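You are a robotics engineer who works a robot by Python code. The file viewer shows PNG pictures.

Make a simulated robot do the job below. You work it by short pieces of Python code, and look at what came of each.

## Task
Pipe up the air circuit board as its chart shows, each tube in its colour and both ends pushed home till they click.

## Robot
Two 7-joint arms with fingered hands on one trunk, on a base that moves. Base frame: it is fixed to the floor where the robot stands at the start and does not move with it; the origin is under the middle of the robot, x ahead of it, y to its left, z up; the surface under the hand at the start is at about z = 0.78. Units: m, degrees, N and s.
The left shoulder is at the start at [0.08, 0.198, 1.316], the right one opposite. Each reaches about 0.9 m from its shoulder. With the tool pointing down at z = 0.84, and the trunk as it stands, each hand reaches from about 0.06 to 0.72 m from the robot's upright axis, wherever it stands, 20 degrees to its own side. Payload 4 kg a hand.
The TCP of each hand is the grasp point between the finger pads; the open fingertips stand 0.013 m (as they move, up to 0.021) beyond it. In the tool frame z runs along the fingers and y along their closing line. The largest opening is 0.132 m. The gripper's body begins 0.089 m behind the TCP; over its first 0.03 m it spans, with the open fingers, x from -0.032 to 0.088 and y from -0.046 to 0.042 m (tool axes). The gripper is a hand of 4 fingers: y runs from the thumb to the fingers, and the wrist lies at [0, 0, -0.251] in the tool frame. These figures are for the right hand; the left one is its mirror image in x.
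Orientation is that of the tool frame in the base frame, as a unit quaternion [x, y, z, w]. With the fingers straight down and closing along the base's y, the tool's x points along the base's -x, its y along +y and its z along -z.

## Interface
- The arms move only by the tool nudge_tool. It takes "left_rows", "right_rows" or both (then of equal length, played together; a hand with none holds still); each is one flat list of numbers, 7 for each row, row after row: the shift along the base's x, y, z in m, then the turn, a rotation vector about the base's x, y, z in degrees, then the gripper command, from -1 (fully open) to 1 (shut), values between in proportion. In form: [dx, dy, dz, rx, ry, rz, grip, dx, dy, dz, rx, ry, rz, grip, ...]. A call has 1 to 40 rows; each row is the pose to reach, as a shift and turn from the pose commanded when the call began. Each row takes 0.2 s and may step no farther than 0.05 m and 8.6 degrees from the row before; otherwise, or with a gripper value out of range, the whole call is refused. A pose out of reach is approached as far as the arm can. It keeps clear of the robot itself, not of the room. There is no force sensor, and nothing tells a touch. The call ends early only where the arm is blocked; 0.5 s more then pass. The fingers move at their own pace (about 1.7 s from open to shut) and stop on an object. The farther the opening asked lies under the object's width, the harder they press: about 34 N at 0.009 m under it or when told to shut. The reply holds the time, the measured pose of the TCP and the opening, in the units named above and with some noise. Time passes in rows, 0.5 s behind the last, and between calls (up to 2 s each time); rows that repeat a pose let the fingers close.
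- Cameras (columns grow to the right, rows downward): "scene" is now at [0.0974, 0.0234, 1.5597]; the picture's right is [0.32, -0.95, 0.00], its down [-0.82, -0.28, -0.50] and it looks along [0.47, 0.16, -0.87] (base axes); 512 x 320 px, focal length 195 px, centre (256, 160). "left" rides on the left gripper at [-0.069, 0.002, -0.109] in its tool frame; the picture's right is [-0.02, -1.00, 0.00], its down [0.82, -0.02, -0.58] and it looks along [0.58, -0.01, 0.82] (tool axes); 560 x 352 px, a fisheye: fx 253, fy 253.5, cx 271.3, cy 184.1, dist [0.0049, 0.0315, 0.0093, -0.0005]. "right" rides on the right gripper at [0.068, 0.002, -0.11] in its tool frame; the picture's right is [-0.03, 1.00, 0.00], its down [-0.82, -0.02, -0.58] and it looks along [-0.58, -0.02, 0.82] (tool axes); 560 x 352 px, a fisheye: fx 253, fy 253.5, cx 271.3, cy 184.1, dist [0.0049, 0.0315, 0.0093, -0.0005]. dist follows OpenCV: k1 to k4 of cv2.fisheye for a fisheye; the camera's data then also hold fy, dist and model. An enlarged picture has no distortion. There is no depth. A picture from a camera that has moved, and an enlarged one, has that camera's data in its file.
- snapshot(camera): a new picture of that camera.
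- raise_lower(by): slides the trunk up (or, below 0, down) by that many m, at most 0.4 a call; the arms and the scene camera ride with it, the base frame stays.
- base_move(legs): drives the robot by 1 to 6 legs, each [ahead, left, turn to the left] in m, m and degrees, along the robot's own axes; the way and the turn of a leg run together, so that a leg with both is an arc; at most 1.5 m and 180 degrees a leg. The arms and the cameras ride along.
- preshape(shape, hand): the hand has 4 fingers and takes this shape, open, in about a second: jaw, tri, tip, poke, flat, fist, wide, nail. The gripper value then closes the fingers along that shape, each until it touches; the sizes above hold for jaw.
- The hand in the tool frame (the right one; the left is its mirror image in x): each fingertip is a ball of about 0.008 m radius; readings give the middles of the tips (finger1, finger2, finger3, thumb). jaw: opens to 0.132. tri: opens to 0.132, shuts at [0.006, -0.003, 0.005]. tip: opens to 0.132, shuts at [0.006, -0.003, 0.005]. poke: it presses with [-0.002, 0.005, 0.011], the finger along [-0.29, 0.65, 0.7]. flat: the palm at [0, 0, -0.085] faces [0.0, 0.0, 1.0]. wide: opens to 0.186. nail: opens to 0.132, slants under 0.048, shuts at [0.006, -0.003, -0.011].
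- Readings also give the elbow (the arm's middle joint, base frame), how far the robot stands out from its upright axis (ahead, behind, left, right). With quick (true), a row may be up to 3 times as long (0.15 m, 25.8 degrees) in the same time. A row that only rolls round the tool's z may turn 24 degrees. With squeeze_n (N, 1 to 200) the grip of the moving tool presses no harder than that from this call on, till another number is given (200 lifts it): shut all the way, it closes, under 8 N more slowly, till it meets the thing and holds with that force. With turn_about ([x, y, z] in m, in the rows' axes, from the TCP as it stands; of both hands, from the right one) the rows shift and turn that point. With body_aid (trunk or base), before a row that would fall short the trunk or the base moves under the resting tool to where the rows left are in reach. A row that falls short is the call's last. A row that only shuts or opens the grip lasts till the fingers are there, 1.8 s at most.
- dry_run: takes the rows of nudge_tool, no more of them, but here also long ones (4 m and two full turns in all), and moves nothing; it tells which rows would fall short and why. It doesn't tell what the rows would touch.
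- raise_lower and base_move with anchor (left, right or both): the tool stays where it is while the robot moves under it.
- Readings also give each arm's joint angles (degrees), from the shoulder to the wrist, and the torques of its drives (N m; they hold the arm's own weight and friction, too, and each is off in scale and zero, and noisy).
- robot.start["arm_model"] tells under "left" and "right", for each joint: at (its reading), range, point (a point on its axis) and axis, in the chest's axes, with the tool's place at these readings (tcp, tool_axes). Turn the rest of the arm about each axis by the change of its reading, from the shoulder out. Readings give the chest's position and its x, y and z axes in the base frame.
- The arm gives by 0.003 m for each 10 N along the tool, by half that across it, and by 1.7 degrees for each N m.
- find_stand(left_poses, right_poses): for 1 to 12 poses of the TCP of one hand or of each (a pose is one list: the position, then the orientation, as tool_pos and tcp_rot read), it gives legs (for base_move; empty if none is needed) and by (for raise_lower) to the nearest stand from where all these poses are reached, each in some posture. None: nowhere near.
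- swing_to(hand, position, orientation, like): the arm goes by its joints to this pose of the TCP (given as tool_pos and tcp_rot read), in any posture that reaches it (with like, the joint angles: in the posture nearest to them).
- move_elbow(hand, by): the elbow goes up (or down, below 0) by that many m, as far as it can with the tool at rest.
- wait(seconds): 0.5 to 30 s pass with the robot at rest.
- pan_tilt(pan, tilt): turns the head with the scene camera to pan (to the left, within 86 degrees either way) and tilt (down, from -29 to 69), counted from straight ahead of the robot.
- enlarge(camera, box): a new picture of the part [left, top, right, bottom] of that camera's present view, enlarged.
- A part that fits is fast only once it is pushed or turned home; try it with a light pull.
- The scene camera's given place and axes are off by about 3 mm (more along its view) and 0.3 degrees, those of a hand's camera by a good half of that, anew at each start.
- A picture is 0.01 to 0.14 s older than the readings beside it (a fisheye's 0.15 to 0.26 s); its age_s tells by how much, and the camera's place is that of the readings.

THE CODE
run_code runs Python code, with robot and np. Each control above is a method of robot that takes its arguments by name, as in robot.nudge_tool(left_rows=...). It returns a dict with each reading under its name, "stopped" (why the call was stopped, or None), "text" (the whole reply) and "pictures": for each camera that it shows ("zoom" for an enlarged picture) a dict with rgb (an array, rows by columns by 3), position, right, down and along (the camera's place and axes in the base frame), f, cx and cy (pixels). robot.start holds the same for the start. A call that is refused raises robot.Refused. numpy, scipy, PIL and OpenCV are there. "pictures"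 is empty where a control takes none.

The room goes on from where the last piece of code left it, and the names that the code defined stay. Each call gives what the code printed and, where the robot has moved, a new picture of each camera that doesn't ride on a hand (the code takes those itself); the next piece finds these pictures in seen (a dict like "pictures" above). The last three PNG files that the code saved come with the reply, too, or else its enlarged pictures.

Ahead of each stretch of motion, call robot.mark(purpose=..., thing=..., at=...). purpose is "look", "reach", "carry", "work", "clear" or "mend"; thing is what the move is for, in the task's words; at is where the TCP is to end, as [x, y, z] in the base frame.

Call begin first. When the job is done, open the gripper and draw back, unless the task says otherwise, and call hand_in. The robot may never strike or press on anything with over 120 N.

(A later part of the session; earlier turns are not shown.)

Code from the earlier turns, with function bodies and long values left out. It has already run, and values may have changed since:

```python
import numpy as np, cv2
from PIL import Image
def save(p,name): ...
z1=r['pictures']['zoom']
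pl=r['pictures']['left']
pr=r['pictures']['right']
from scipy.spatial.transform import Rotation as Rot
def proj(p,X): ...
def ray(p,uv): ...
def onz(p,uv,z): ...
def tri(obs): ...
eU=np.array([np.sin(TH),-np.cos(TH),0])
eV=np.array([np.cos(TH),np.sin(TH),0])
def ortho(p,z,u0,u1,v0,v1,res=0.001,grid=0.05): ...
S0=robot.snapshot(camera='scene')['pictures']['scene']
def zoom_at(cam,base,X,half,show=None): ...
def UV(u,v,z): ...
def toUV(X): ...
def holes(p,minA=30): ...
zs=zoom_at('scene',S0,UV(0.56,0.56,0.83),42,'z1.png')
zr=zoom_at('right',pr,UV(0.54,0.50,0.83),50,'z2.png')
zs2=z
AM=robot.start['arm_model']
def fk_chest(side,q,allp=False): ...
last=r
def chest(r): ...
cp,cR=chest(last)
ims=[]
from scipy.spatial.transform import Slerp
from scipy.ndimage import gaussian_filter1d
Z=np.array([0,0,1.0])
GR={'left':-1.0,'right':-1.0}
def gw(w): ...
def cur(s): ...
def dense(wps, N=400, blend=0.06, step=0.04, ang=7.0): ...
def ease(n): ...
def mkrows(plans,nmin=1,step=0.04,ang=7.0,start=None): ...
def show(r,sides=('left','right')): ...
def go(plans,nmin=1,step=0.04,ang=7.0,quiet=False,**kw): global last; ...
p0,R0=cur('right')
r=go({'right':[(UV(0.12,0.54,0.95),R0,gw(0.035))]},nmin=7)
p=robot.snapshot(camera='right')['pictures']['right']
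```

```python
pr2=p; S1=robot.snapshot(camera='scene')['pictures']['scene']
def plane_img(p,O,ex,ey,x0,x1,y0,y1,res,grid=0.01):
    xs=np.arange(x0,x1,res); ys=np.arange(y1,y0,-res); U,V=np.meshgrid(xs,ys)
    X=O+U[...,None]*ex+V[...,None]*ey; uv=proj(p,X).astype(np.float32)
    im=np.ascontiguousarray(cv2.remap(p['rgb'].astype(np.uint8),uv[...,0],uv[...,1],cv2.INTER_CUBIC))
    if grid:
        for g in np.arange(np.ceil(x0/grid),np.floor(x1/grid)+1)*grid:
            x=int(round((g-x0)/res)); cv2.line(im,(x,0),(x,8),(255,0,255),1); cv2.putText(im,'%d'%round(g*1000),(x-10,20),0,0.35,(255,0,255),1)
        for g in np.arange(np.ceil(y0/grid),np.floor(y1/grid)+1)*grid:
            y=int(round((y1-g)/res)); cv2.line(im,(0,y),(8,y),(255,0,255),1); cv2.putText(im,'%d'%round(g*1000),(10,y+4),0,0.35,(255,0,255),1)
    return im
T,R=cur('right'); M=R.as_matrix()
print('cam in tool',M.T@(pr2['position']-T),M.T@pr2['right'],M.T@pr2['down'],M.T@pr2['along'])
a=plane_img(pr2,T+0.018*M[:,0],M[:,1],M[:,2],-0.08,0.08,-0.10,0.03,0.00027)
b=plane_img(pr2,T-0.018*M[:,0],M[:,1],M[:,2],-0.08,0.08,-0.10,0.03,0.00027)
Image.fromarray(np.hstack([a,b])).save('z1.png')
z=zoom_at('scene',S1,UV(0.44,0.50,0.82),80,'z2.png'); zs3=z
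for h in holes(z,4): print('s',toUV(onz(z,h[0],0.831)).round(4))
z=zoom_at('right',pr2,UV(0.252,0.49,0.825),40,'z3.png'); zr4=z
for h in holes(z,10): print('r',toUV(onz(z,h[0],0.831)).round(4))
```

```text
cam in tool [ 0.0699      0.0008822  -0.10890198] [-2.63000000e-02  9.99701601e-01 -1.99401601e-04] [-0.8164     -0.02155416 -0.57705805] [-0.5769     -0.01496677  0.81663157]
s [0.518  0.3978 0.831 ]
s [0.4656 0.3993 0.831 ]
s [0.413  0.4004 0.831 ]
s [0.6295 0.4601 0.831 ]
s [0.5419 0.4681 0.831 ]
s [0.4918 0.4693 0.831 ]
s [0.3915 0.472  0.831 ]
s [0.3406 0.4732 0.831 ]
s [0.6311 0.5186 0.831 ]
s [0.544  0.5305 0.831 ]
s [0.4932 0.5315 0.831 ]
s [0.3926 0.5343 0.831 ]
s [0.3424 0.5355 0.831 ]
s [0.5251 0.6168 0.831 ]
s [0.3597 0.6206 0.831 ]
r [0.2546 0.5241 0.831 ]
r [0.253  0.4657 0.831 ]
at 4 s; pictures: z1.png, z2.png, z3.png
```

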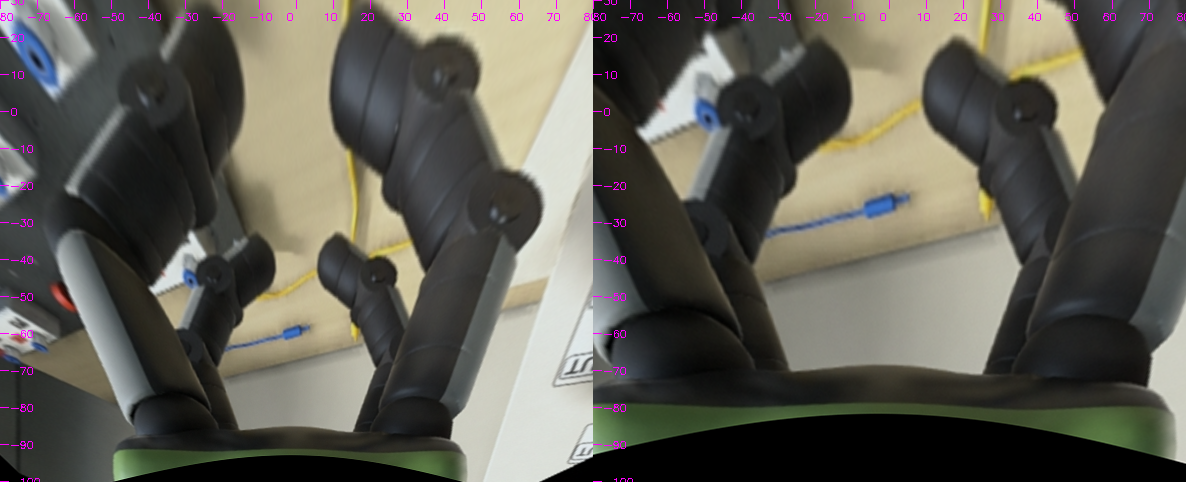

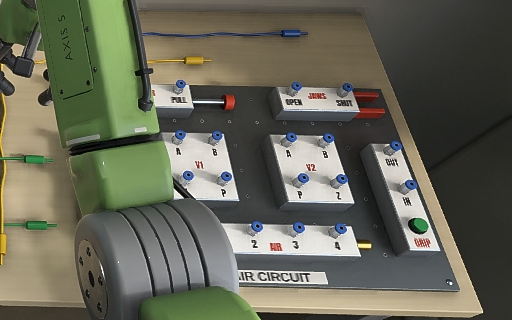

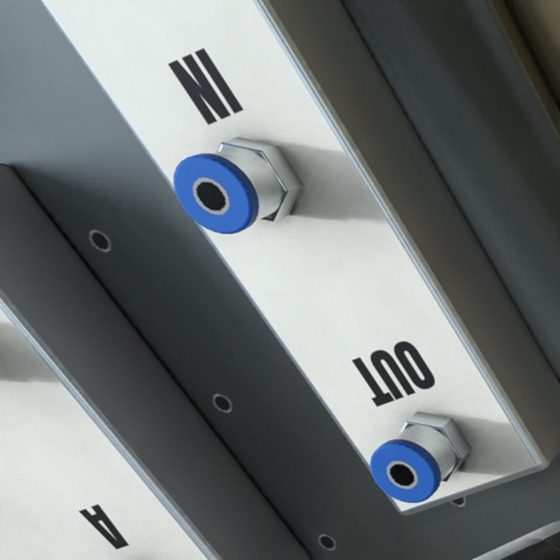

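```python
for o in ([(zs,(135,192)),(zr,(521,323))],[(zs,(253,194)),(zr,(394,367))],[(zs2,(154,127)),(zr,(319,105))],[(zs2,(281,130)),(zr,(177,174))]):
    X,res=tri(o); print(toUV(X).round(4),res.round(4))
Image.fromarray(np.hstack([ortho(zs3,0.813,0.2,0.7,0.33,0.68,0.0005,0.05)])).save('z1.png')
BETA=np.radians(33)
SG={'right':1,'left':-1}
def tool_R(side,s,n,beta=None):
    # s: stub direction; n: side on which wrist and camera lie
    b=BETA if beta is None else beta
    s=s/np.linalg.norm(s); n=n-(n@s)*s; n/=np.linalg.norm(n)
    z=np.cos(b)*s-np.sin(b)*n; xc=np.sin(b)*s+np.cos(b)*n
    x=SG[side]*xc; y=np.cross(z,x); return Rot.from_matrix(np.stack([x,y,z],1))
def pinch_local(side): return np.array([-0.018*SG[side],0,0.005])
def tcp_for(side,P,R): return P-R.apply(pinch_local(side))
from scipy.optimize import least_squares
def ik(side,T,R,cp,cR,q0,w=0.0005):
    Tc=cR.T@(T-cp); Rc=cR.T@R.as_matrix(); rg=np.array(AM[side]['range'])
    q0=np.clip(q0,rg[:,0]+1.1,rg[:,1]-1.1)
    def f(q):
        t,r=fk_chest(side,q); return np.concatenate([t-Tc,0.2*Rot.from_matrix(r@Rc.T).as_rotvec(),w*np.radians(q-q0)])
    o=least_squares(f,q0,bounds=(rg[:,0]+1,rg[:,1]-1),x_scale=50,max_nfev=60); return o.x,np.linalg.norm(o.fun[:6])
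def dry(plans,**kw):
    rows,_=mkrows(plans,step=0.05,ang=8.5) ; 
    try: r=robot.dry_run(**rows); print(r['text'])
    except robot.Refused as e: print('refused',e)
Rr=tool_R('right',eU,Z); Tr=tcp_for('right',UV(0.145,0.519,0.789),Rr)
dry({'right':[(Tr+Z*0.05-eU*0.02,Rr,gw(.03)),(Tr,Rr,gw(.03))]})
Rl=tool_R('left',-eU,Z); Tl=tcp_for('left',UV(-0.23,0.53,0.789),Rl)
dry({'left':[(Tl+Z*0.05+eU*0.02,Rl,gw(.03)),(Tl,Rl,gw(.03))]})
cp,cR=chest(last)
for s,T,R in (('right',Tr,Rr),('left',Tl,Rl)):
    q,e=ik(s,T,R,cp,cR,np.array(last[s+'_joint angles'])); print(s,q.round(0),e)
```

```text
[0.4776 0.5449 0.8096] [0.001 0.001]
[0.5637 0.5423 0.8094] [0.0021 0.0021]
[0.4703 0.4414 0.8127] [0.0015 0.0015]
[0.5575 0.4393 0.812 ] [0.0016 0.0016]
right hand would fall short: row 9, 10, 11, 12, 13, 14, 15, 16, 17 (row 9: the arm is stretched; short by 0.004 m and 4.0 degrees; the last pose is in reach with the trunk moved by -0.2 m; with body_aid the robot looks for a place from which the rows are in reach)
right fingertips at the last pose, as now bent (base frame): [[0.52, 0.001, 0.819], [0.514, 0.019, 0.789], [0.56, 0.034, 0.789], [0.567, 0.016, 0.819]]
left hand would fall short: row 10, 11, 12, 13, 14, 15, 16, 17 (row 10: joint 7 at its end (1 is at the shoulder); short by 0.011 m and 7.0 degrees; another posture of the arm reaches the last pose; with body_aid the robot looks for a place from which the rows are in reach)
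left fingertips at the last pose, as now bent (base frame): [[0.353, 0.38, 0.821], [0.36, 0.362, 0.79], [0.5, 0.409, 0.79], [0.494, 0.428, 0.82]]
right [-47.  57. -12.  19.  96. 111.   1.] 0.024731684265321633
left [ 19.  -2. -12. 115.  -8. -90. 171.] 0.15073298377003475
at 4 s; pictures: scene, z1.png
```

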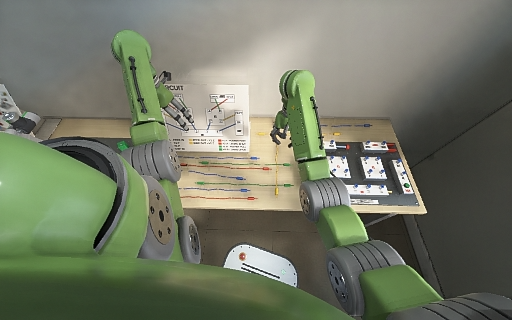

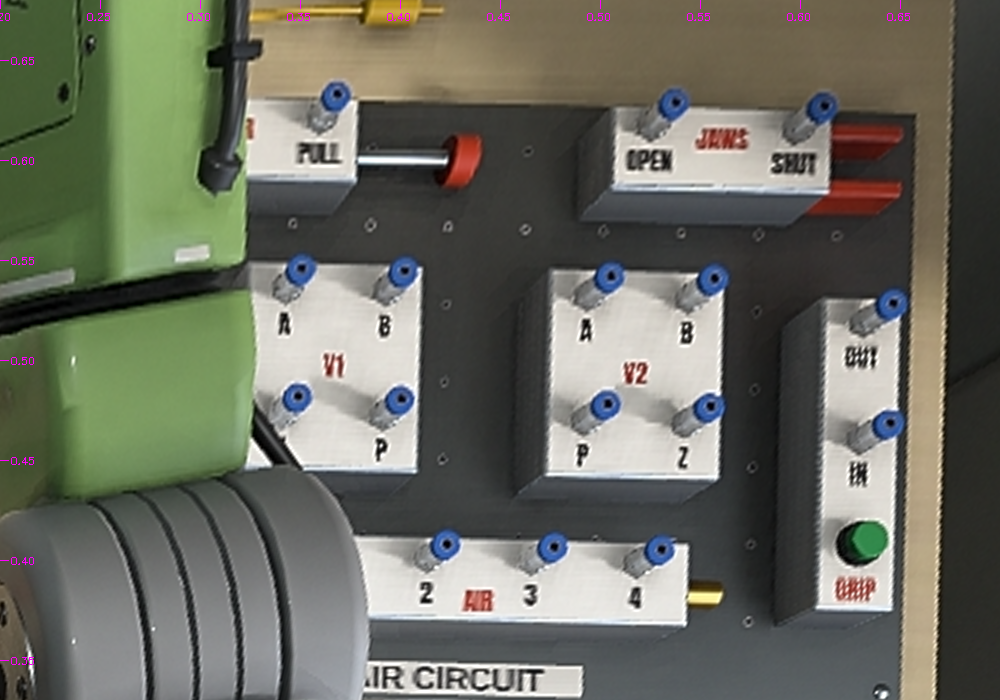

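```python
PORT={'AIR1':(0.3599,0.3988),'AIR2':(0.4122,0.3976),'AIR3':(0.4645,0.3963),'AIR4':(0.5167,0.395),'FIN':(0.2518,0.4659),'FOUT':(0.2532,0.5246),'V1Z':(0.3394,0.470),'V1P':(0.3897,0.4688),'V1A':(0.3409,0.5324),'V1B':(0.3911,0.5312),'V2P':(0.4901,0.4663),'V2Z':(0.5402,0.4651),'V2A':(0.4915,0.5287),'V2B':(0.5417,0.5274),'GIN':(0.6273,0.4569),'GOUT':(0.6285,0.5152),'PULL':(0.358,0.6174),'PUSH':(0.258,0.62),'OPEN':(0.5225,0.6133),'SHUT':(0.5947,0.6113)}
BETA=np.radians(35)
def stand(u,v,hd,z): return UV(u,v,z),Rot.from_euler('z',hd,degrees=True).as_matrix()
def ndir(az): # azimuth in table axes: 0 = right, -90 = toward robot, 180 = left
    a=np.radians(az); return np.cos(a)*eU+np.sin(a)*eV
rng=np.random.default_rng(0)
def allik(side,T,R,st,n=14):
    rg=np.array(AM[side]['range']); sols=[]
    for i in range(n):
        q0=np.array([0,30,45,50,rng.uniform(-160,160),rng.choice([-90,90]),rng.uniform(-170,170)])
        q,e=ik(side,T,R,st[0],st[1],q0,w=0.0003)
        if e<0.002 and not any(np.abs(q[4:]-s[4:]).max()<35 for s in sols): sols.append(q)
    return sols
for zt in (1.18,):
  for side,P,s,n,st in [('right',UV(0.145,0.52,0.789),eU,Z,stand(0,0,0,zt)),('right',UV(0.145,0.52,0.789),eU,Z,stand(-0.04,0,17,zt)),('right',UV(-0.015,0.36,0.789),eU,Z,stand(-0.2,0,17,zt)),
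      ('left',UV(-0.23,0.53,0.789),-eU,Z,stand(0,0,0,zt)),('left',UV(-0.23,0.53,0.789),-eU,Z,stand(-0.04,0,17,zt)),('left',UV(-0.39,0.37,0.789),-eU,Z,stand(-0.2,0,17,zt)),
      ('right',UV(0.39,0.53,0.86),-Z,ndir(0),stand(0.37,0,17,zt)),('right',UV(0.39,0.53,0.86),-Z,ndir(-45),stand(0.37,0,17,zt)),('right',UV(0.39,0.53,0.86),-Z,ndir(-90),stand(0.37,0,17,zt)),
      ('left',UV(0.36,0.62,0.86),-Z,ndir(180),stand(0.37,0,17,zt)),('left',UV(0.36,0.62,0.86),-Z,ndir(-135),stand(0.37,0,17,zt)),('left',UV(0.36,0.62,0.86),-Z,ndir(-90),stand(0.37,0,17,zt))]:
    R=tool_R(side,s,n); T=tcp_for(side,P,R)
    print(side,toUV(P).round(2),toUV(n).round(1),[q.round(0).tolist() for q in allik(side,T,R,st)])
```

```text
right [0.14 0.52 0.79] [0. 0. 1.] [[-46.0, 44.0, 7.0, 39.0, 68.0, 148.0, -44.0]]
right [0.14 0.52 0.79] [0. 0. 1.] [[-27.0, 17.0, 26.0, 59.0, 17.0, -163.0, -102.0], [-27.0, 9.0, 71.0, 3.0, 79.0, 136.0, -30.0]]
right [-0.02  0.36  0.79] [0. 0. 1.] []
left [-0.23  0.53  0.79] [0. 0. 1.] [[0.0, -20.0, 87.0, 22.0, 78.0, 132.0, -37.0], [0.0, 2.0, 26.0, 82.0, 53.0, 156.0, -74.0], [0.0, -11.0, 54.0, 59.0, 2.0, -147.0, -121.0]]
left [-0.23  0.53  0.79] [0. 0. 1.] [[-23.0, 7.0, 73.0, 3.0, 80.0, 134.0, -30.0], [-23.0, 6.0, 68.0, 14.0, 1.0, -138.0, -110.0], [-23.0, 15.0, 29.0, 58.0, 53.0, 159.0, -66.0]]
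left [-0.39  0.37  0.79] [0. 0. 1.] []
right [0.39 0.53 0.86] [ 1. -0.  0.] [[-4.0, -3.0, 72.0, 41.0, 86.0, -133.0, -117.0], [-4.0, 1.0, 60.0, 54.0, 163.0, 140.0, -37.0]]
right [0.39 0.53 0.86] [ 0.7 -0.7  0. ] [[-12.0, -14.0, 50.0, 92.0, 158.0, 120.0, 23.0], [-12.0, -10.0, 42.0, 97.0, 62.0, -123.0, -73.0]]
right [0.39 0.53 0.86] [ 0. -1.  0.] [[-33.0, -16.0, 51.0, 91.0, 122.0, 118.0, 75.0], [-33.0, -23.0, 64.0, 82.0, 19.0, -113.0, -27.0]]
left [0.36 0.62 0.86] [-1.  0.  0.] [[-1.0, 22.0, 51.0, 32.0, 81.0, -127.0, -124.0], [-1.0, 35.0, 14.0, 66.0, 163.0, 141.0, -37.0]]
left [0.36 0.62 0.86] [-0.7 -0.7 -0. ] [[-8.0, 9.0, 31.0, 86.0, 60.0, -118.0, -78.0], [-8.0, 3.0, 43.0, 77.0, 162.0, 114.0, 23.0]]
left [0.36 0.62 0.86] [ 0. -1.  0.] [[-25.0, 3.0, 39.0, 83.0, 128.0, 114.0, 74.0], [-25.0, 3.0, 39.0, 83.0, 23.0, -114.0, -31.0]]
at 4 s; pictures: none, as the robot has not moved
```

```python
import time
def fastfk(side,q):
    m=AMN[side]; R=np.eye(3); t=np.zeros(3); P=np.zeros((7,3)); A=np.zeros((7,3))
    for i in range(7):
        pw=R@m['p'][i]+t; a=R@m['a'][i]; P[i]=pw; A[i]=a
        th=np.radians(q[i]-m['at'][i]); K=np.array([[0,-a[2],a[1]],[a[2],0,-a[0]],[-a[1],a[0],0]])
        Ri=np.eye(3)+np.sin(th)*K+(1-np.cos(th))*K@K; R=Ri@R; t=Ri@(t-pw)+pw
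    return R@m['tcp']+t,R@m['T'],P,A
AMN={s:dict(p=np.array(AM[s]['point']),a=np.array(AM[s]['axis'])/np.linalg.norm(AM[s]['axis'],axis=1)[:,None],at=np.array(AM[s]['at']),tcp=np.array(AM[s]['tcp']),T=Rot.from_matrix(np.array(AM[s]['tool_axes']).T).as_matrix(),rg=np.array(AM[s]['range'])) for s in AM}
def fik(side,T,R,st,q0,it=60):
    cp,cR=st; Tc=cR.T@(T-cp); Rc=cR.T@R.as_matrix(); rg=AMN[side]['rg']; q=np.array(q0,float)
    for k in range(it):
        t,r,P,A=fastfk(side,q); E=Rc@r.T
        e=np.concatenate([Tc-t,0.25*Rot.from_matrix(E).as_rotvec()])
        J=np.vstack([np.cross(A,t-P).T,0.25*A.T]); Ji=J.T@np.linalg.inv(J@J.T+1e-5*np.eye(6))
        lo=np.maximum(q-rg[:,0],0.5); hi=np.maximum(rg[:,1]-q,0.5)
        g=np.clip(40*(1/lo**2-1/hi**2),-0.1,0.1)*(k<it-8)
        dq=Ji@e+(np.eye(7)-Ji@J)@g; dq*=min(1,0.3/max(np.abs(dq).max(),1e-9))
        q=np.clip(q+np.degrees(dq),rg[:,0],rg[:,1])
    return q,np.linalg.norm(e),np.minimum(q-rg[:,0],rg[:,1]-q).min()
QG={'right':[-25,20,45,40,65,140,-45],'left':[-25,10,55,40,2,-140,-115]}
QI={'right':[-10,0,50,70,150,120,10],'left':[-10,5,40,80,60,-118,-78]}
def marg(side,P,s,n,st,q0):
    R=tool_R(side,s,n); q,e,m=fik(side,tcp_for(side,P,R),R,st,q0,40); return (round(m) if e<0.002 else -1)
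for zt in (1.30,1.25,1.20,1.15):
    for vb in (0.02,-0.05,-0.12):
        print(zt,vb,'pick',[marg('right',UV(0.19,v,0.789),eU,Z,stand(0,vb,17,zt),QG['right']) for v in (0.36,0.42,0.5,0.56,0.69,0.75)],
          'ins',[marg('right',UV(0.05,v,0.86),-Z,ndir(a),stand(0,vb,17,zt),QI['right']) for v in (0.40,0.62) for a in (0,-45,-90)])
```

```text
1.3 0.02 pick [12, 20, 27, 33, -1, -1] ins [-1, -1, 29, -1, -1, 24]
1.3 -0.05 pick [21, 26, 31, -1, -1, -1] ins [-1, -1, 33, -1, -1, 20]
1.3 -0.12 pick [27, 33, -1, -1, -1, -1] ins [-1, -1, 28, -1, -1, 16]
1.25 0.02 pick [0, 10, 21, 27, -1, -1] ins [5, -1, 26, -1, -1, 28]
1.25 -0.05 pick [11, 20, 29, -1, -1, -1] ins [3, 0, 36, -1, -1, 23]
1.25 -0.12 pick [21, 27, -1, -1, -1, -1] ins [0, -1, 33, -1, -1, 19]
1.2 0.02 pick [-1, 0, 12, 20, -1, -1] ins [1, 6, 25, 0, 2, 33]
1.2 -0.05 pick [0, 11, 21, 29, -1, -1] ins [9, 7, 35, -1, -1, 28]
1.2 -0.12 pick [12, 20, 26, -1, -1, -1] ins [4, 5, 39, -1, -1, 22]
1.15 0.02 pick [-1, -1, 3, 12, -1, -1] ins [0, 15, 26, 3, 8, 39]
1.15 -0.05 pick [-1, 1, 14, 23, -1, -1] ins [0, 15, 31, -1, 2, 32]
1.15 -0.12 pick [3, 12, 25, -1, -1, -1] ins [5, 13, 36, -1, -1, 26]
at 4 s; pictures: none, as the robot has not moved
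```

```python
for zt in (1.32,1.28,1.24,1.20):
    for vb in (0.02,-0.05):
        print(zt,vb,'pick',[marg('left',UV(-0.19,v,0.789),-eU,Z,stand(0,vb,17,zt),QG['left']) for v in (0.36,0.42,0.5,0.56,0.69,0.75)],
          'ins',[marg('left',UV(-0.05,v,0.86),-Z,ndir(a),stand(0,vb,17,zt),QI['left']) for v in (0.40,0.62) for a in (180,225,270)])
```

```text
1.32 0.02 pick [18, 23, 31, 33, -1, -1] ins [31, 25, 27, 32, 54, 56]
1.32 -0.05 pick [24, 30, 30, -1, -1, -1] ins [33, 36, 35, 13, 50, 53]
1.28 0.02 pick [8, 17, 24, 32, -1, -1] ins [25, 24, 26, 39, 58, 59]
1.28 -0.05 pick [18, 24, 33, -1, -1, -1] ins [27, 35, 34, 25, 53, 56]
1.24 0.02 pick [0, 8, 20, 25, -1, -1] ins [19, 22, 24, 32, 56, 58]
1.24 -0.05 pick [9, 18, 26, 27, -1, -1] ins [22, 35, 34, 34, 56, 59]
1.2 0.02 pick [-1, 0, 12, 20, -1, -1] ins [9, 20, 23, 27, 48, 53]
1.2 -0.05 pick [0, 10, 21, 30, -1, -1] ins [14, 34, 33, 38, 55, 59]
at 4 s; pictures: none, as the robot has not moved
```

```python
for zt in (1.28,1.24,1.20,1.17):
    st=stand(0,0,0,zt)
    print(zt,marg('right',UV(0.145,0.52,0.789),eU,Z,st,QG['right']),marg('left',UV(-0.23,0.53,0.789),-eU,Z,st,QG['left']))
print('right insertion margins')
for zt in (1.24,1.20):
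  for ur in (-0.05,0.05,0.15):
    print(zt,ur,[[marg('right',UV(ur,v,0.86),-Z,ndir(a),stand(0,0,17,zt),QI['right']) for a in (-45,-60,-75,-90)] for v in (0.40,0.53,0.62)])
z=zoom_at('left',pl,UV(-0.23,0.53,0.787),25); a=ortho(z,0.787,-0.27,-0.19,0.50,0.56,0.0002,0.01)
z=zoom_at('scene',S1,UV(-0.23,0.53,0.787),42); b=ortho(z,0.787,-0.27,-0.19,0.50,0.56,0.0002,0.01)
z=zoom_at('right',pr2,UV(0.147,0.52,0.787),30); c=ortho(z,0.787,0.11,0.19,0.49,0.55,0.0002,0.01); zG=z
Image.fromarray(np.hstack([a,b,c])).save('z1.png')
```

```text
1.28 -1 33
1.24 20 27
1.2 24 22
1.17 18 17
right insertion margins
1.24 -0.05 [[11, 24, 37, 43], [4, 15, 28, 41], [-1, 9, 21, 33]]
1.24 0.05 [[1, 11, 24, 29], [0, 8, 20, 33], [-1, 4, 15, 28]]
1.24 0.15 [[-1, -1, 9, 18], [-1, 1, 10, 23], [-1, -1, 8, 20]]
1.2 -0.05 [[16, 30, 36, 34], [9, 20, 32, 45], [3, 13, 25, 37]]
1.2 0.05 [[7, 16, 22, 27], [5, 13, 25, 38], [1, 8, 19, 31]]
1.2 0.15 [[4, 5, 13, 15], [2, 7, 16, 28], [-1, 4, 13, 24]]
at 4 s; pictures: z1.png
```

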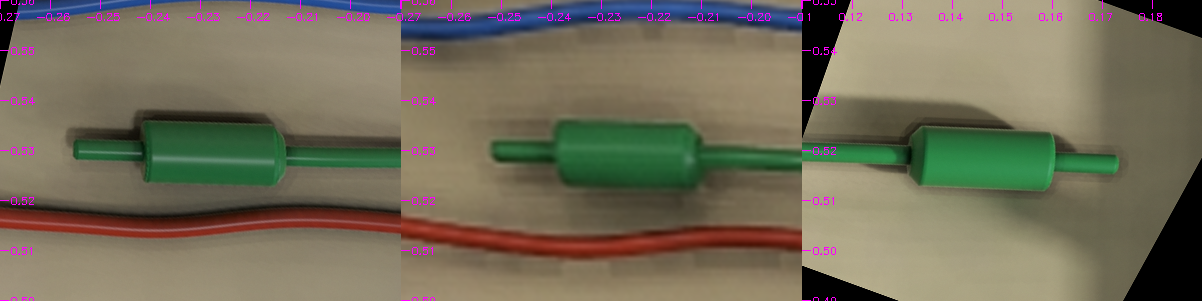

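```python
def mosaic(zs_,z,u0,u1,v0,v1,res,grid=0.05):
    us=np.arange(u0,u1,res); vs=np.arange(v1,v0,-res); U,V=np.meshgrid(us,vs); X=U[...,None]*eU+V[...,None]*eV+np.array([0,0,z])
    out=ortho(zs_[0],z,u0,u1,v0,v1,res,grid); best=np.full(U.shape,1e9)
    for p in zs_:
        uv=proj(p,X); H,W=p['rgb'].shape[:2]; d=np.maximum(np.abs(uv[...,0]/W-0.5),np.abs(uv[...,1]/H-0.5))
        im=ortho(p,z,u0,u1,v0,v1,res,grid); m=d<best; out[m]=im[m]; best[m]=d[m]
    return out
zl=[zoom_at('left',pl,UV(u,v,0.787),45) for u in (-0.42,-0.31,-0.2) for v in (0.40,0.53)]
Image.fromarray(mosaic(zl,0.786,-0.48,-0.16,0.34,0.60,0.0003,0.02)).save('z1.png')
zz=[zoom_at('scene',S1,UV(u,v,0.787),42) for u in (-0.05,0.1) for v in (0.40,0.53)]
Image.fromarray(mosaic(zz,0.786,-0.12,0.22,0.33,0.60,0.0003,0.02)).save('z2.png')
```

```text
at 4 s; pictures: z1.png, z2.png
```

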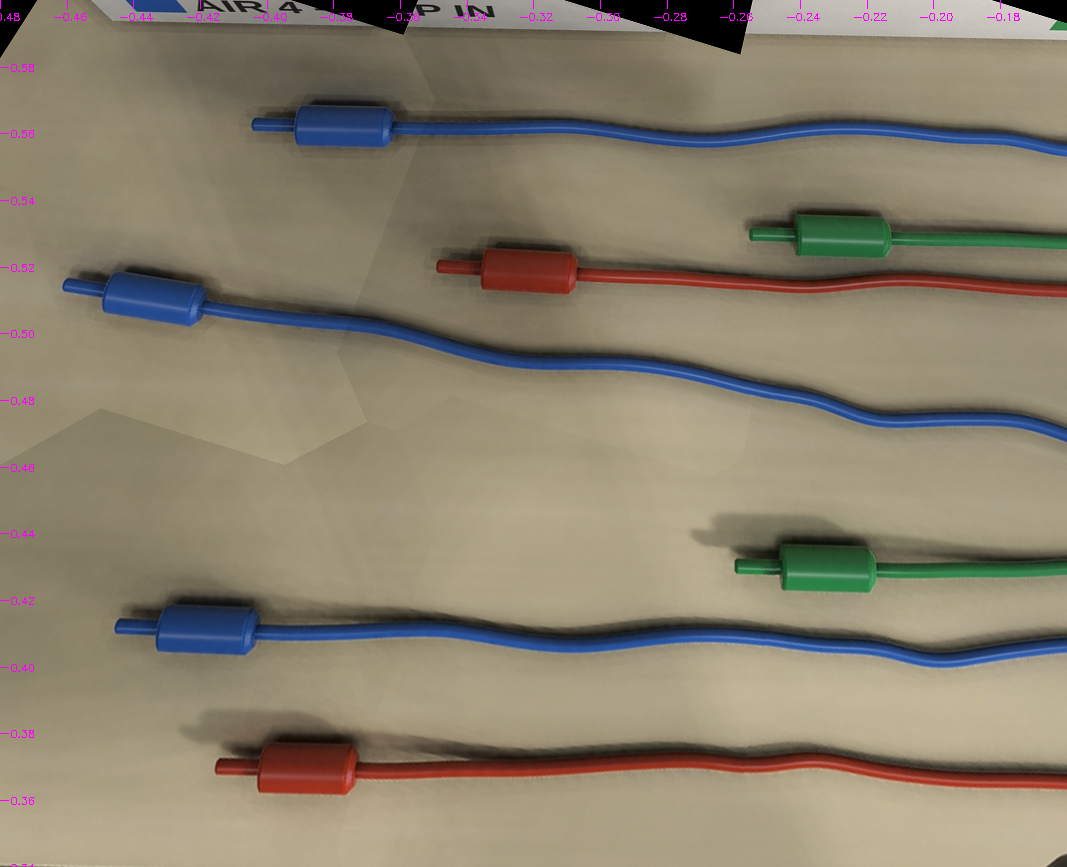

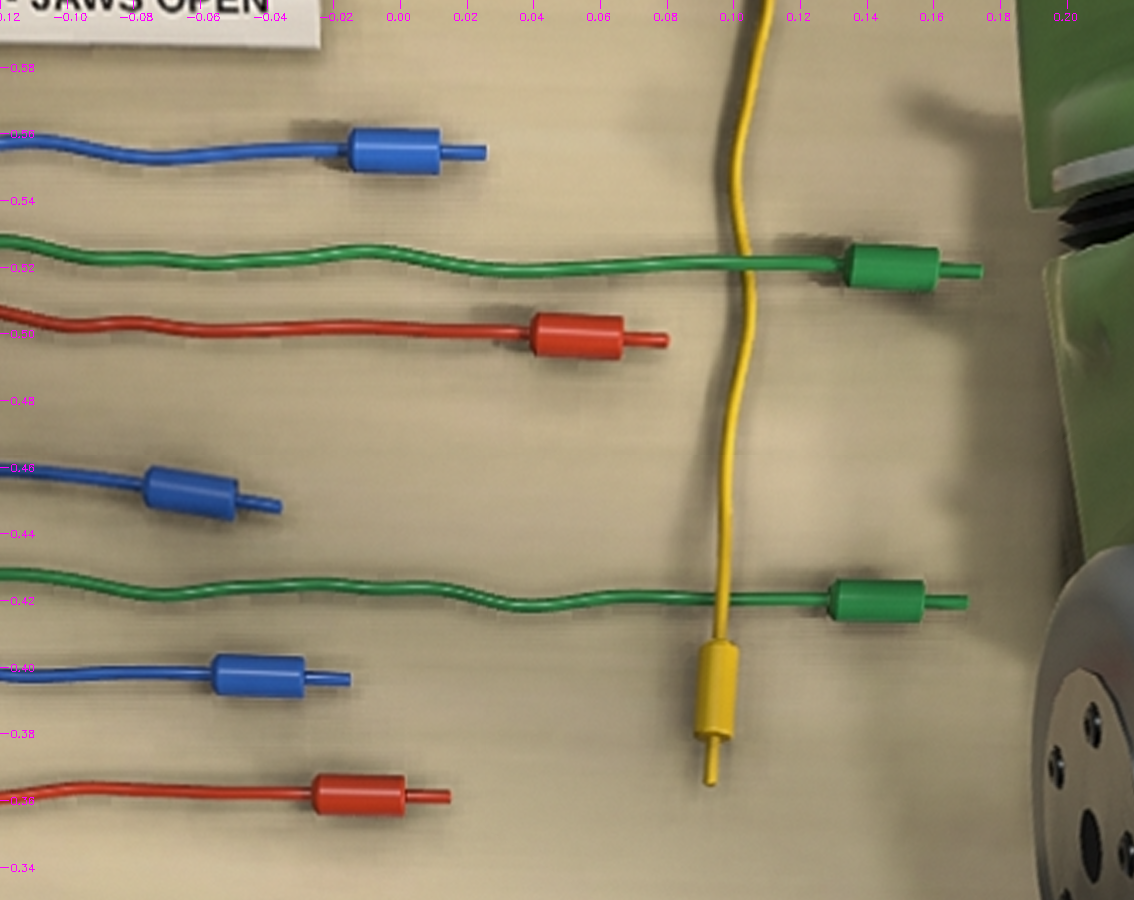

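```python
X,res=tri([(z1,(390,54)),(pr,(524,282))]); print('chart top right',toUV(X).round(3),res)
X,res=tri([(z1,(395,291)),(pr,(401,59))]); print('chart bottom right',toUV(X).round(3),res)
z=robot.enlarge(camera='right',box=[190,100,350,230])['pictures']['zoom']; save(z,'z1.png'); zf=z
T,R=cur('right'); tips=[T+R.apply(t) for t in last['right_fingertips']]
im=np.ascontiguousarray(z['rgb'].astype(np.uint8))
for t in tips:
    uv=proj(z,t); d=(t-z['position'])@z['along']; cv2.circle(im,tuple(int(round(a)) for a in uv),int(0.008*z['f']/d),(255,255,0),1)
Image.fromarray(im).save('z1.png')
z=zoom_at('scene',S1,T,42,'z2.png')
```

```text
chart top right [-0.024  0.739  1.039] [0.00062522 0.00062522]
chart bottom right [-0.024  0.6    0.764] [0.00013712 0.00013712]
at 4 s; pictures: z1.png, z2.png
```

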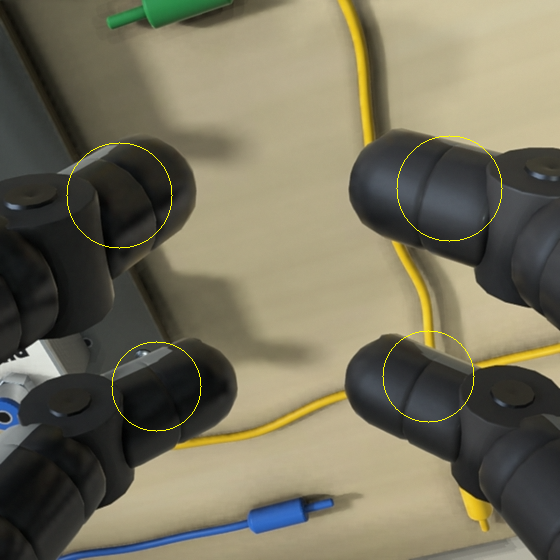

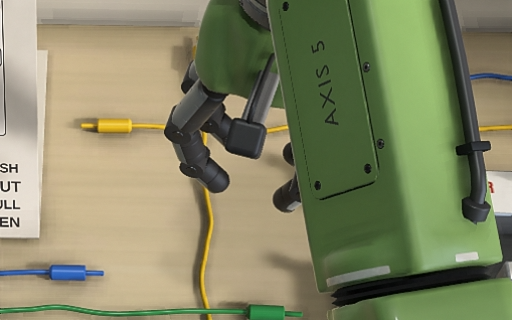

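```python
def overlay(p,tips,scale=2,crop=None):
    im=cv2.resize(p['rgb'].astype(np.uint8),None,fx=scale,fy=scale,interpolation=cv2.INTER_CUBIC)
    for t in tips:
        d=t-p['position']; d/=np.linalg.norm(d); a=np.cross(d,Z+[0.1,0,0]); a/=np.linalg.norm(a); b=np.cross(d,a)
        th=np.linspace(0,2*np.pi,40); uv=proj(p,t+0.008*(np.outer(np.cos(th),a)+np.outer(np.sin(th),b)))
        cv2.polylines(im,[np.round((uv+0.5)*scale-0.5).astype(np.int32)],True,(255,255,0),1)
    return im
s0=robot.start
T0=np.array(s0['right_tool_pos']); R0=Rot.from_quat(s0['right_tcp_rot'])
Image.fromarray(overlay(pr,[T0+R0.apply(t) for t in s0['right_fingertips']])).save('z1.png')
Image.fromarray(overlay(pr2,tips)).save('z2.png')
p=robot.snapshot(camera='right')['pictures']['right']
Image.fromarray(overlay(p,tips)).save('z3.png')
```

```text
at 4 s; pictures: z1.png, z2.png, z3.png
```

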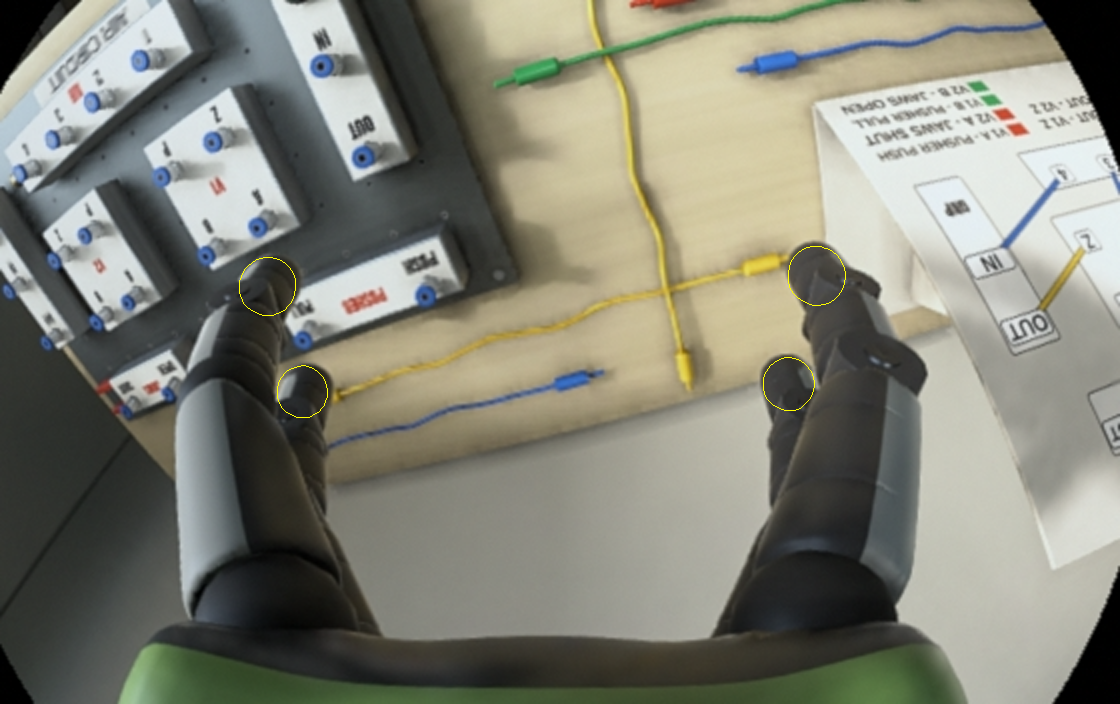

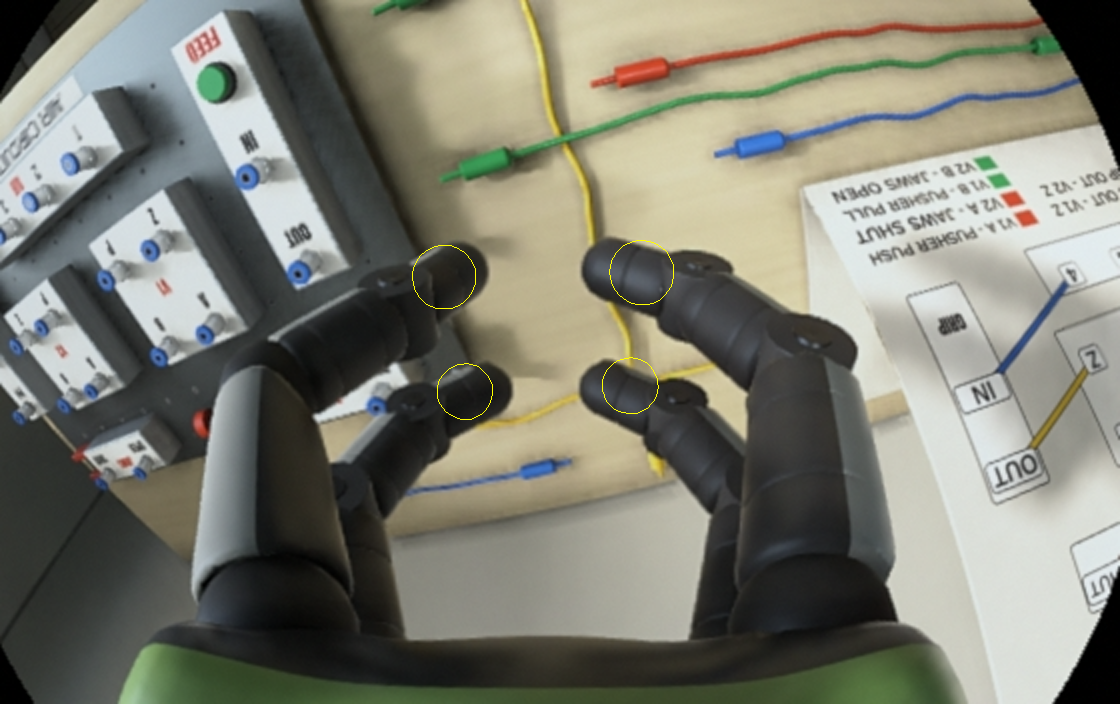

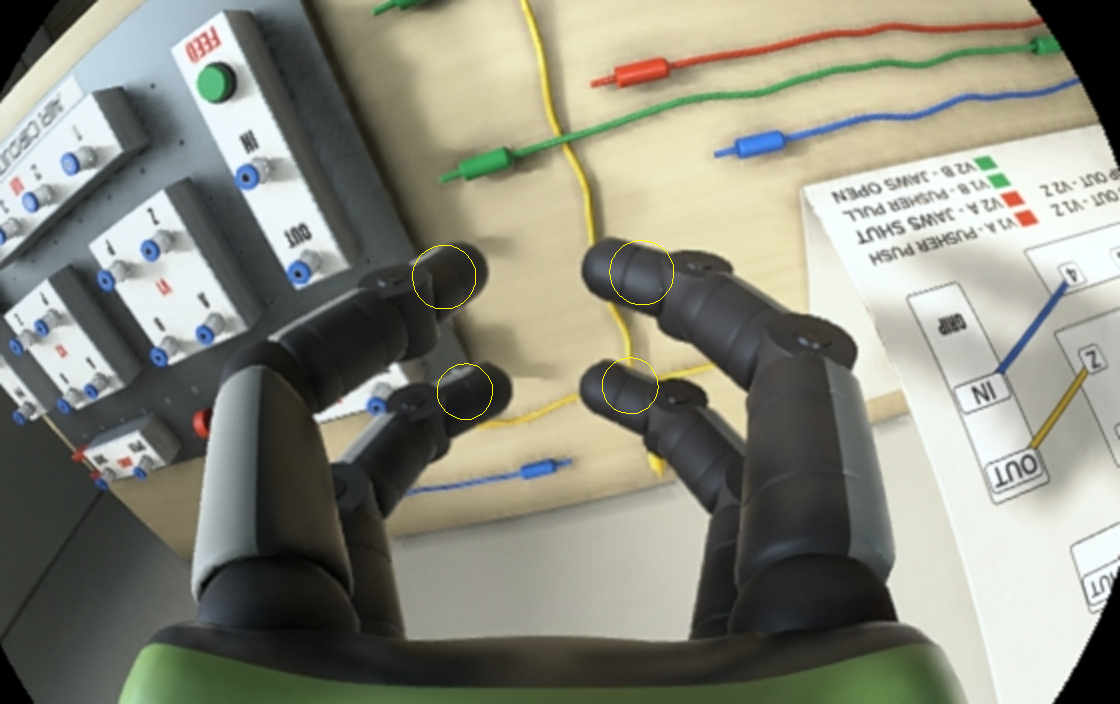

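```python
robot.mark(purpose='reach',thing='green tube',at=list(tcp_for('right',UV(0.145,0.519,0.789),tool_R('right',eU,Z)).round(3)))
r=robot.preshape(shape='tip',hand='left'); last=r; show(r); print(r['right_fingertips'])
r=robot.raise_lower(by=-0.07); last=r; show(r); print(r['right_fingertips'])
```

```text
t 4.4 stopped None base [-0.0023, 0.0022, 0.1] chest z 1.3179
  left uv [-0.3041  0.5774  1.0272] w 0.132 q [36.4, -0.9, 94.5, 18.7, 59.4, -147.1, 113.0]
  right uv [0.1198 0.54   0.9519] w 0.0349 q [-28.5, 28.0, 28.9, 57.9, 115.6, 153.0, 54.1]
[[0.0175, 0.0263, 0.0046], [-0.0181, 0.026, 0.0045], [-0.0181, -0.0262, 0.0052], [0.018, -0.0253, 0.0053]]
t 7.5 stopped None base [-0.0023, 0.0022, 0.1] chest z 1.256
  left uv [-0.3039  0.5783  0.9577] w 0.132 q [36.4, -1.2, 92.8, 20.5, 59.0, -146.6, 112.6]
  right uv [0.1205 0.5389 0.8809] w 0.0349 q [-28.5, 27.6, 28.7, 57.4, 117.9, 150.3, 56.5]
[[0.0175, 0.0263, 0.0046], [-0.0181, 0.026, 0.0045], [-0.0181, -0.0262, 0.0052], [0.018, -0.0253, 0.0053]]
at 8 s; pictures: scene
```

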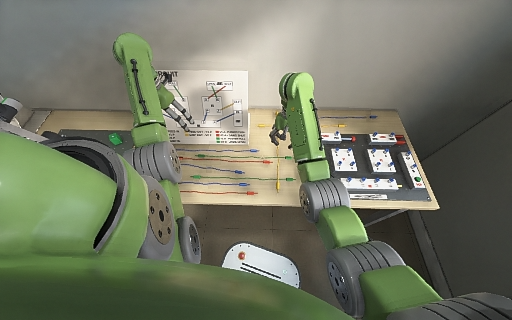

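```python
def snap(c): return robot.snapshot(camera=c)['pictures'][c]
def tipsW(s):
    T,R=cur(s); return [T+R.apply(t) for t in last[s+'_fingertips']]
p=snap('right'); pr3=p
Image.fromarray(overlay(p,tipsW('right'))).save('z1.png')
Rr=tool_R('right',ndir(-1.5),Z); Pg=UV(0.1455,0.5185,0.789); Tr=tcp_for('right',Pg,Rr)
_,RL=cur('left')
def rz(a): return Rot.from_euler('z',a,degrees=True)
planA={'right':[(Tr+Z*0.03-eU*0.01,Rr,gw(.024))],
       'left':[(UV(-0.29,0.53,0.955),rz(-85)*RL,gw(.05)),(UV(-0.28,0.50,0.95),rz(-170)*RL,gw(.024)),(UV(-0.27,0.50,0.92),rz(-253)*RL,gw(.024))]}
dry(planA)
```

```text
left hand would fall short: row 15, 16, 17, 18, 19, 20, 21, 22, 23, 24, 25, 26, 27, 28, 29, 30, 31, 32 (row 15: joint 3, 6 at its end (1 is at the shoulder); short by 0.005 m and 8.0 degrees; another posture of the arm reaches the last pose; with body_aid the robot looks for a place from which the rows are in reach)
right hand would fall short: row 24 (row 24: the arm is stretched; short by 0.002 m and 4.0 degrees; another posture of the arm reaches the last pose; with body_aid the robot looks for a place from which the rows are in reach)
left fingertips at the last pose, as now bent (base frame): [[0.312, 0.409, 0.916], [0.322, 0.375, 0.916], [0.464, 0.418, 0.916], [0.453, 0.452, 0.916]]
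right fingertips at the last pose, as now bent (base frame): [[0.516, 0.01, 0.849], [0.51, 0.029, 0.82], [0.56, 0.044, 0.819], [0.565, 0.024, 0.849]]
at 8 s; pictures: scene, z1.png
```

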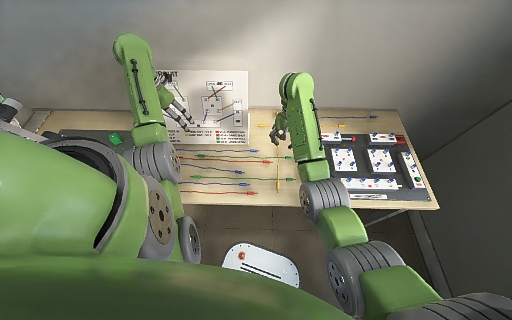

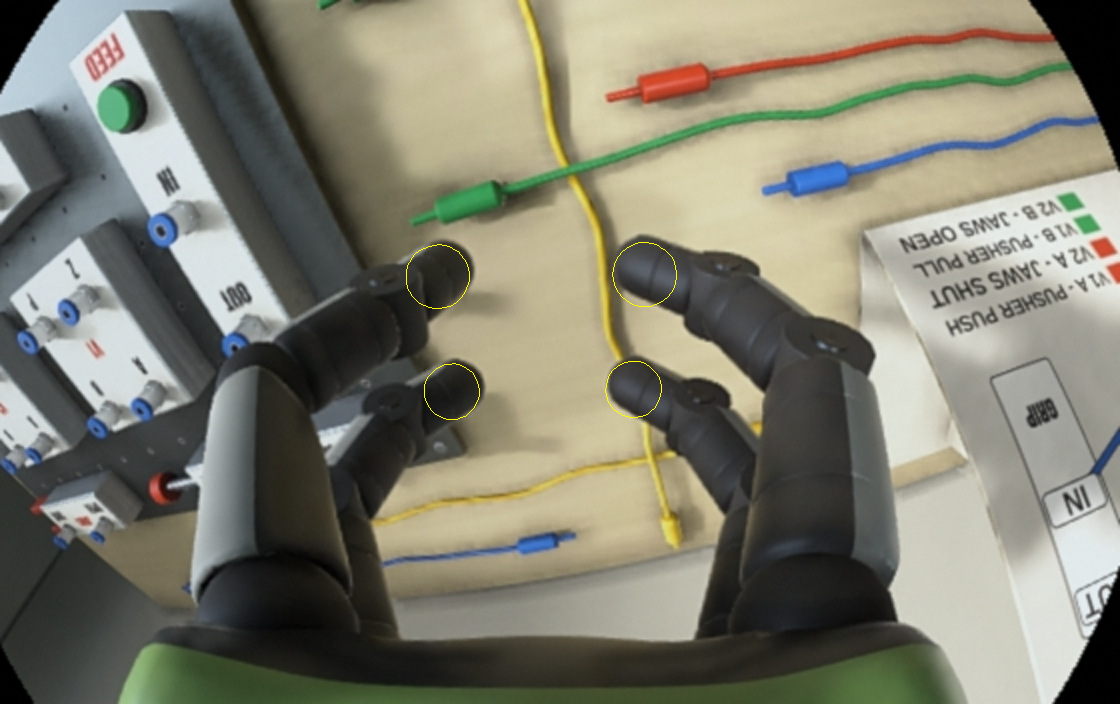

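```python
r=robot.base_move(legs=[[0,0,17]],anchor='both'); last=r; show(r); print(r['text'])
```

```text
t 10.7 stopped None base [-0.0009, 0.0013, 16.8] chest z 1.2553
  left uv [-0.3025  0.5787  0.9573] w 0.132 q [14.0, 13.2, 81.5, 15.0, 55.3, -141.5, 114.3]
  right uv [0.1205 0.5385 0.8809] w 0.0349 q [-11.1, 7.7, 47.6, 62.8, 107.2, 162.7, 45.0]
t: 10.7
left_tool_pos: [0.4528, 0.4705, 0.9573]
left_tcp_rot: [0.0, 1.0, -0.002, 0.0]
left_grip_width: 0.132
left_shape: tip
left_fingertips: [[-0.0185, 0.074, 0.0057], [0.0178, 0.0732, 0.0046], [0.0183, -0.0744, 0.0059], [-0.0182, -0.075, 0.0039]]
left_joint angles: [14.0, 13.2, 81.5, 15.0, 55.3, -141.5, 114.3]
left_joint torques: [-1.91, 12.8, 11.84, 5.16, -0.02, 0.11, 0.08]
left_elbow: [0.1927, 0.3174, 1.1416]
right_tool_pos: [0.5489, 0.0566, 0.8809]
right_tcp_rot: [-0.001, 1.0, 0.001, 0.0]
right_grip_width: 0.0349
right_shape: tip
right_fingertips: [[0.0175, 0.0263, 0.0046], [-0.0181, 0.026, 0.0045], [-0.0181, -0.0262, 0.0052], [0.018, -0.0253, 0.0053]]
right_joint angles: [-11.1, 7.7, 47.6, 62.8, 107.2, 162.7, 45.0]
right_joint torques: [0.34, 13.52, 11.76, 5.81, 0.0, -0.17, -0.14]
right_elbow: [0.2935, -0.0816, 1.0233]
trunk travel left (down, up): [-0.665, 0.175]
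robot x, y, heading: [-0.0009, 0.0013, 16.8]
stands out: [0.665, 0.275, 0.406, 0.277]
chest position: [0.003, 0.0009, 1.2553]
chest axes: [[0.9565, 0.2916, -0.0027], [-0.2916, 0.9565, -0.0005], [0.0025, 0.0013, 1.0]]
head pan, tilt: [18.5, 60.0]
at 11 s; pictures: scene
```

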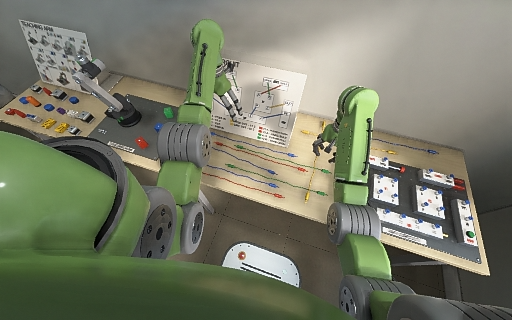

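```python
_,RL=cur('left')
def rax(ax,a): return Rot.from_rotvec(np.radians(a)*np.asarray(ax)/np.linalg.norm(ax))
Rstand=tool_R('left',-eU,Z,np.radians(62))
planA={'right':[(Tr+Z*0.03-eU*0.01,Rr,gw(.026))],
       'left':[(UV(-0.30,0.55,0.945),rax(eV,5)*rz(-85)*RL,gw(.06)),(UV(-0.30,0.53,0.925),rax(eV,15)*rz(-170)*RL,gw(.026)),(UV(-0.30,0.52,0.89),Rstand,gw(.026))]}
dry(planA)
def sim(plans,st=None):
    st=chest(last) if st is None else st
    _,tr=mkrows(plans)
    for s,(P,Q) in tr.items():
        q=np.array(last[s+'_joint angles']); ms=[]
        for i in range(len(P)):
            q,e,m=fik(s,P[i],Q[i],st,q,14); ms.append(round(m) if e<0.002 else -1)
        print(s,len(P),ms,q.round(0))
sim(planA)
```

```text
left hand would fall short: row 23, 24, 25, 26, 27, 28, 29, 30, 31, 32 (row 23: joint 3, 7 at its end (1 is at the shoulder); short by 0.001 m and 107.0 degrees; another posture of the arm reaches the last pose; with body_aid the robot looks for a place from which the rows are in reach)
left fingertips at the last pose, as now bent (base frame): [[0.321, 0.443, 0.895], [0.331, 0.413, 0.878], [0.471, 0.46, 0.878], [0.461, 0.49, 0.895]]
right fingertips at the last pose, as now bent (base frame): [[0.516, 0.009, 0.849], [0.51, 0.029, 0.82], [0.56, 0.044, 0.819], [0.565, 0.024, 0.849]]
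right 38 [7, 10, 13, 14, 15, 15, 14, 14, 13, 12, 11, 10, 9, 8, 7, 7, 7, 7, 7, 7, 7, 7, 7, 7, 7, 7, 7, 7, 7, 8, 8, 9, 10, 11, 12, 13, 14, 15] [-32.  21.  36.  29.  69. 149. -38.]
left 38 [15, 12, 11, 10, 9, 9, 8, 8, 8, 8, 8, 8, 7, 7, 7, 7, 7, 7, 7, 7, 8, 8, 9, 10, 10, 11, 11, 11, 12, 13, 14, 15, 16, 17, 18, 20, 21, 21] [   0.   -7.   64.   55.   26. -143. -133.]
at 11 s; pictures: scene
```

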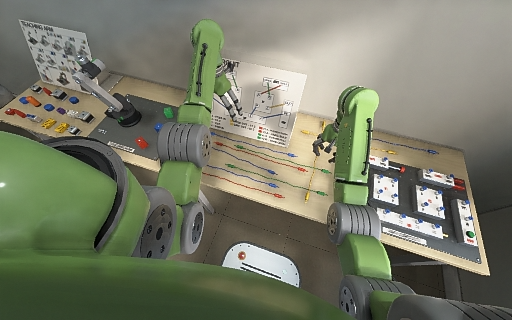

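```python
def unwrap_rv(Rs):
    q=Rs.as_quat().copy(); prev=np.array([0,0,0,1.0]); out=[]
    for a in q:
        if a@prev<0: a=-a
        prev=a; nv=np.linalg.norm(a[:3]); out.append(a[:3]/max(nv,1e-12)*2*np.arctan2(nv,a[3]))
    return np.degrees(np.array(out))
def mkrows(plans,nmin=1,step=0.04,ang=7.0,start=None):
    D={}
    for s,w in plans.items():
        p0,R0=cur(s) if start is None else start[s]
        D[s]=dense([(p0,R0,GR[s])]+list(w),step=step,ang=ang)+(p0,R0)
    Lm=max(d[3] for d in D.values()); n=max(nmin,int(np.ceil(Lm+(1.6 if Lm>2.5 else 0))))
    t=ease(n); out={}; traj={}
    for s,(P,Q,G,L,p0,R0) in D.items():
        x=t*(len(P)-1); ii=np.arange(len(P))
        Pp=np.stack([np.interp(x,ii,P[:,k]) for k in range(3)],1); Qq=Rot.from_quat(np.stack([np.interp(x,ii,Q[:,k]) for k in range(4)],1)); g=np.interp(x,ii,G)
        rows=np.hstack([Pp-p0,unwrap_rv(Qq*R0.inv()),g[:,None]])
        out[s+'_rows']=[round(float(v),5) for v in rows.ravel()]; traj[s]=(Pp,Qq)
    return out,traj
def dry(plans,**kw):
    rows,_=mkrows(plans,**kw)
    try:
        r=robot.dry_run(**rows); t=[l for l in r['text'].split('\n') if 'fingertips' not in l]; print(len(list(rows.values())[0])//7,'rows:',' | '.join(t)); return 'short' not in ' '.join(t).replace('no row would fall short','')
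    except robot.Refused as e: print('refused',e)
dry(planA,ang=8)
```

```text
34 rows: every row is in reach
at 11 s; pictures: scene
```

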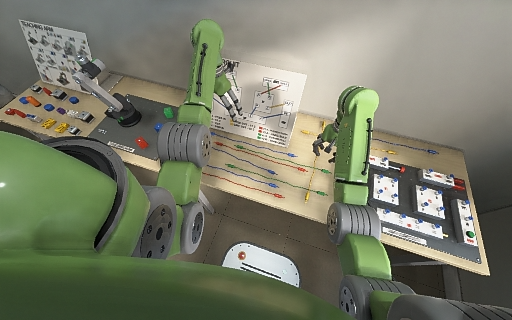

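```python
r=go(planA,ang=8)
p=snap('right'); Image.fromarray(overlay(p,tipsW('right'))).save('z1.png'); pr4=p
z=zoom_at('right',p,UV(0.147,0.52,0.787),60,'z2.png'); zG2=z
Image.fromarray(np.hstack([ortho(zG2,0.787,0.11,0.19,0.49,0.55,0.0002,0.01),ortho(zG,0.787,0.11,0.19,0.49,0.55,0.0002,0.01)])).save('z3.png')
```

```text
t 18.7 stopped None base [-0.0009, 0.0013, 16.7] chest z 1.2522
  right uv [0.1416 0.5181 0.8386] w 0.0254 q [-32.0, 19.1, 52.4, 8.1, 78.9, 140.0, -25.7]
  left uv [-0.3009  0.5192  0.891 ] w 0.0269 q [-0.3, 3.6, 39.9, 77.7, 42.2, -164.1, -119.7]
at 19 s; pictures: scene, z1.png, z2.png, z3.png
```

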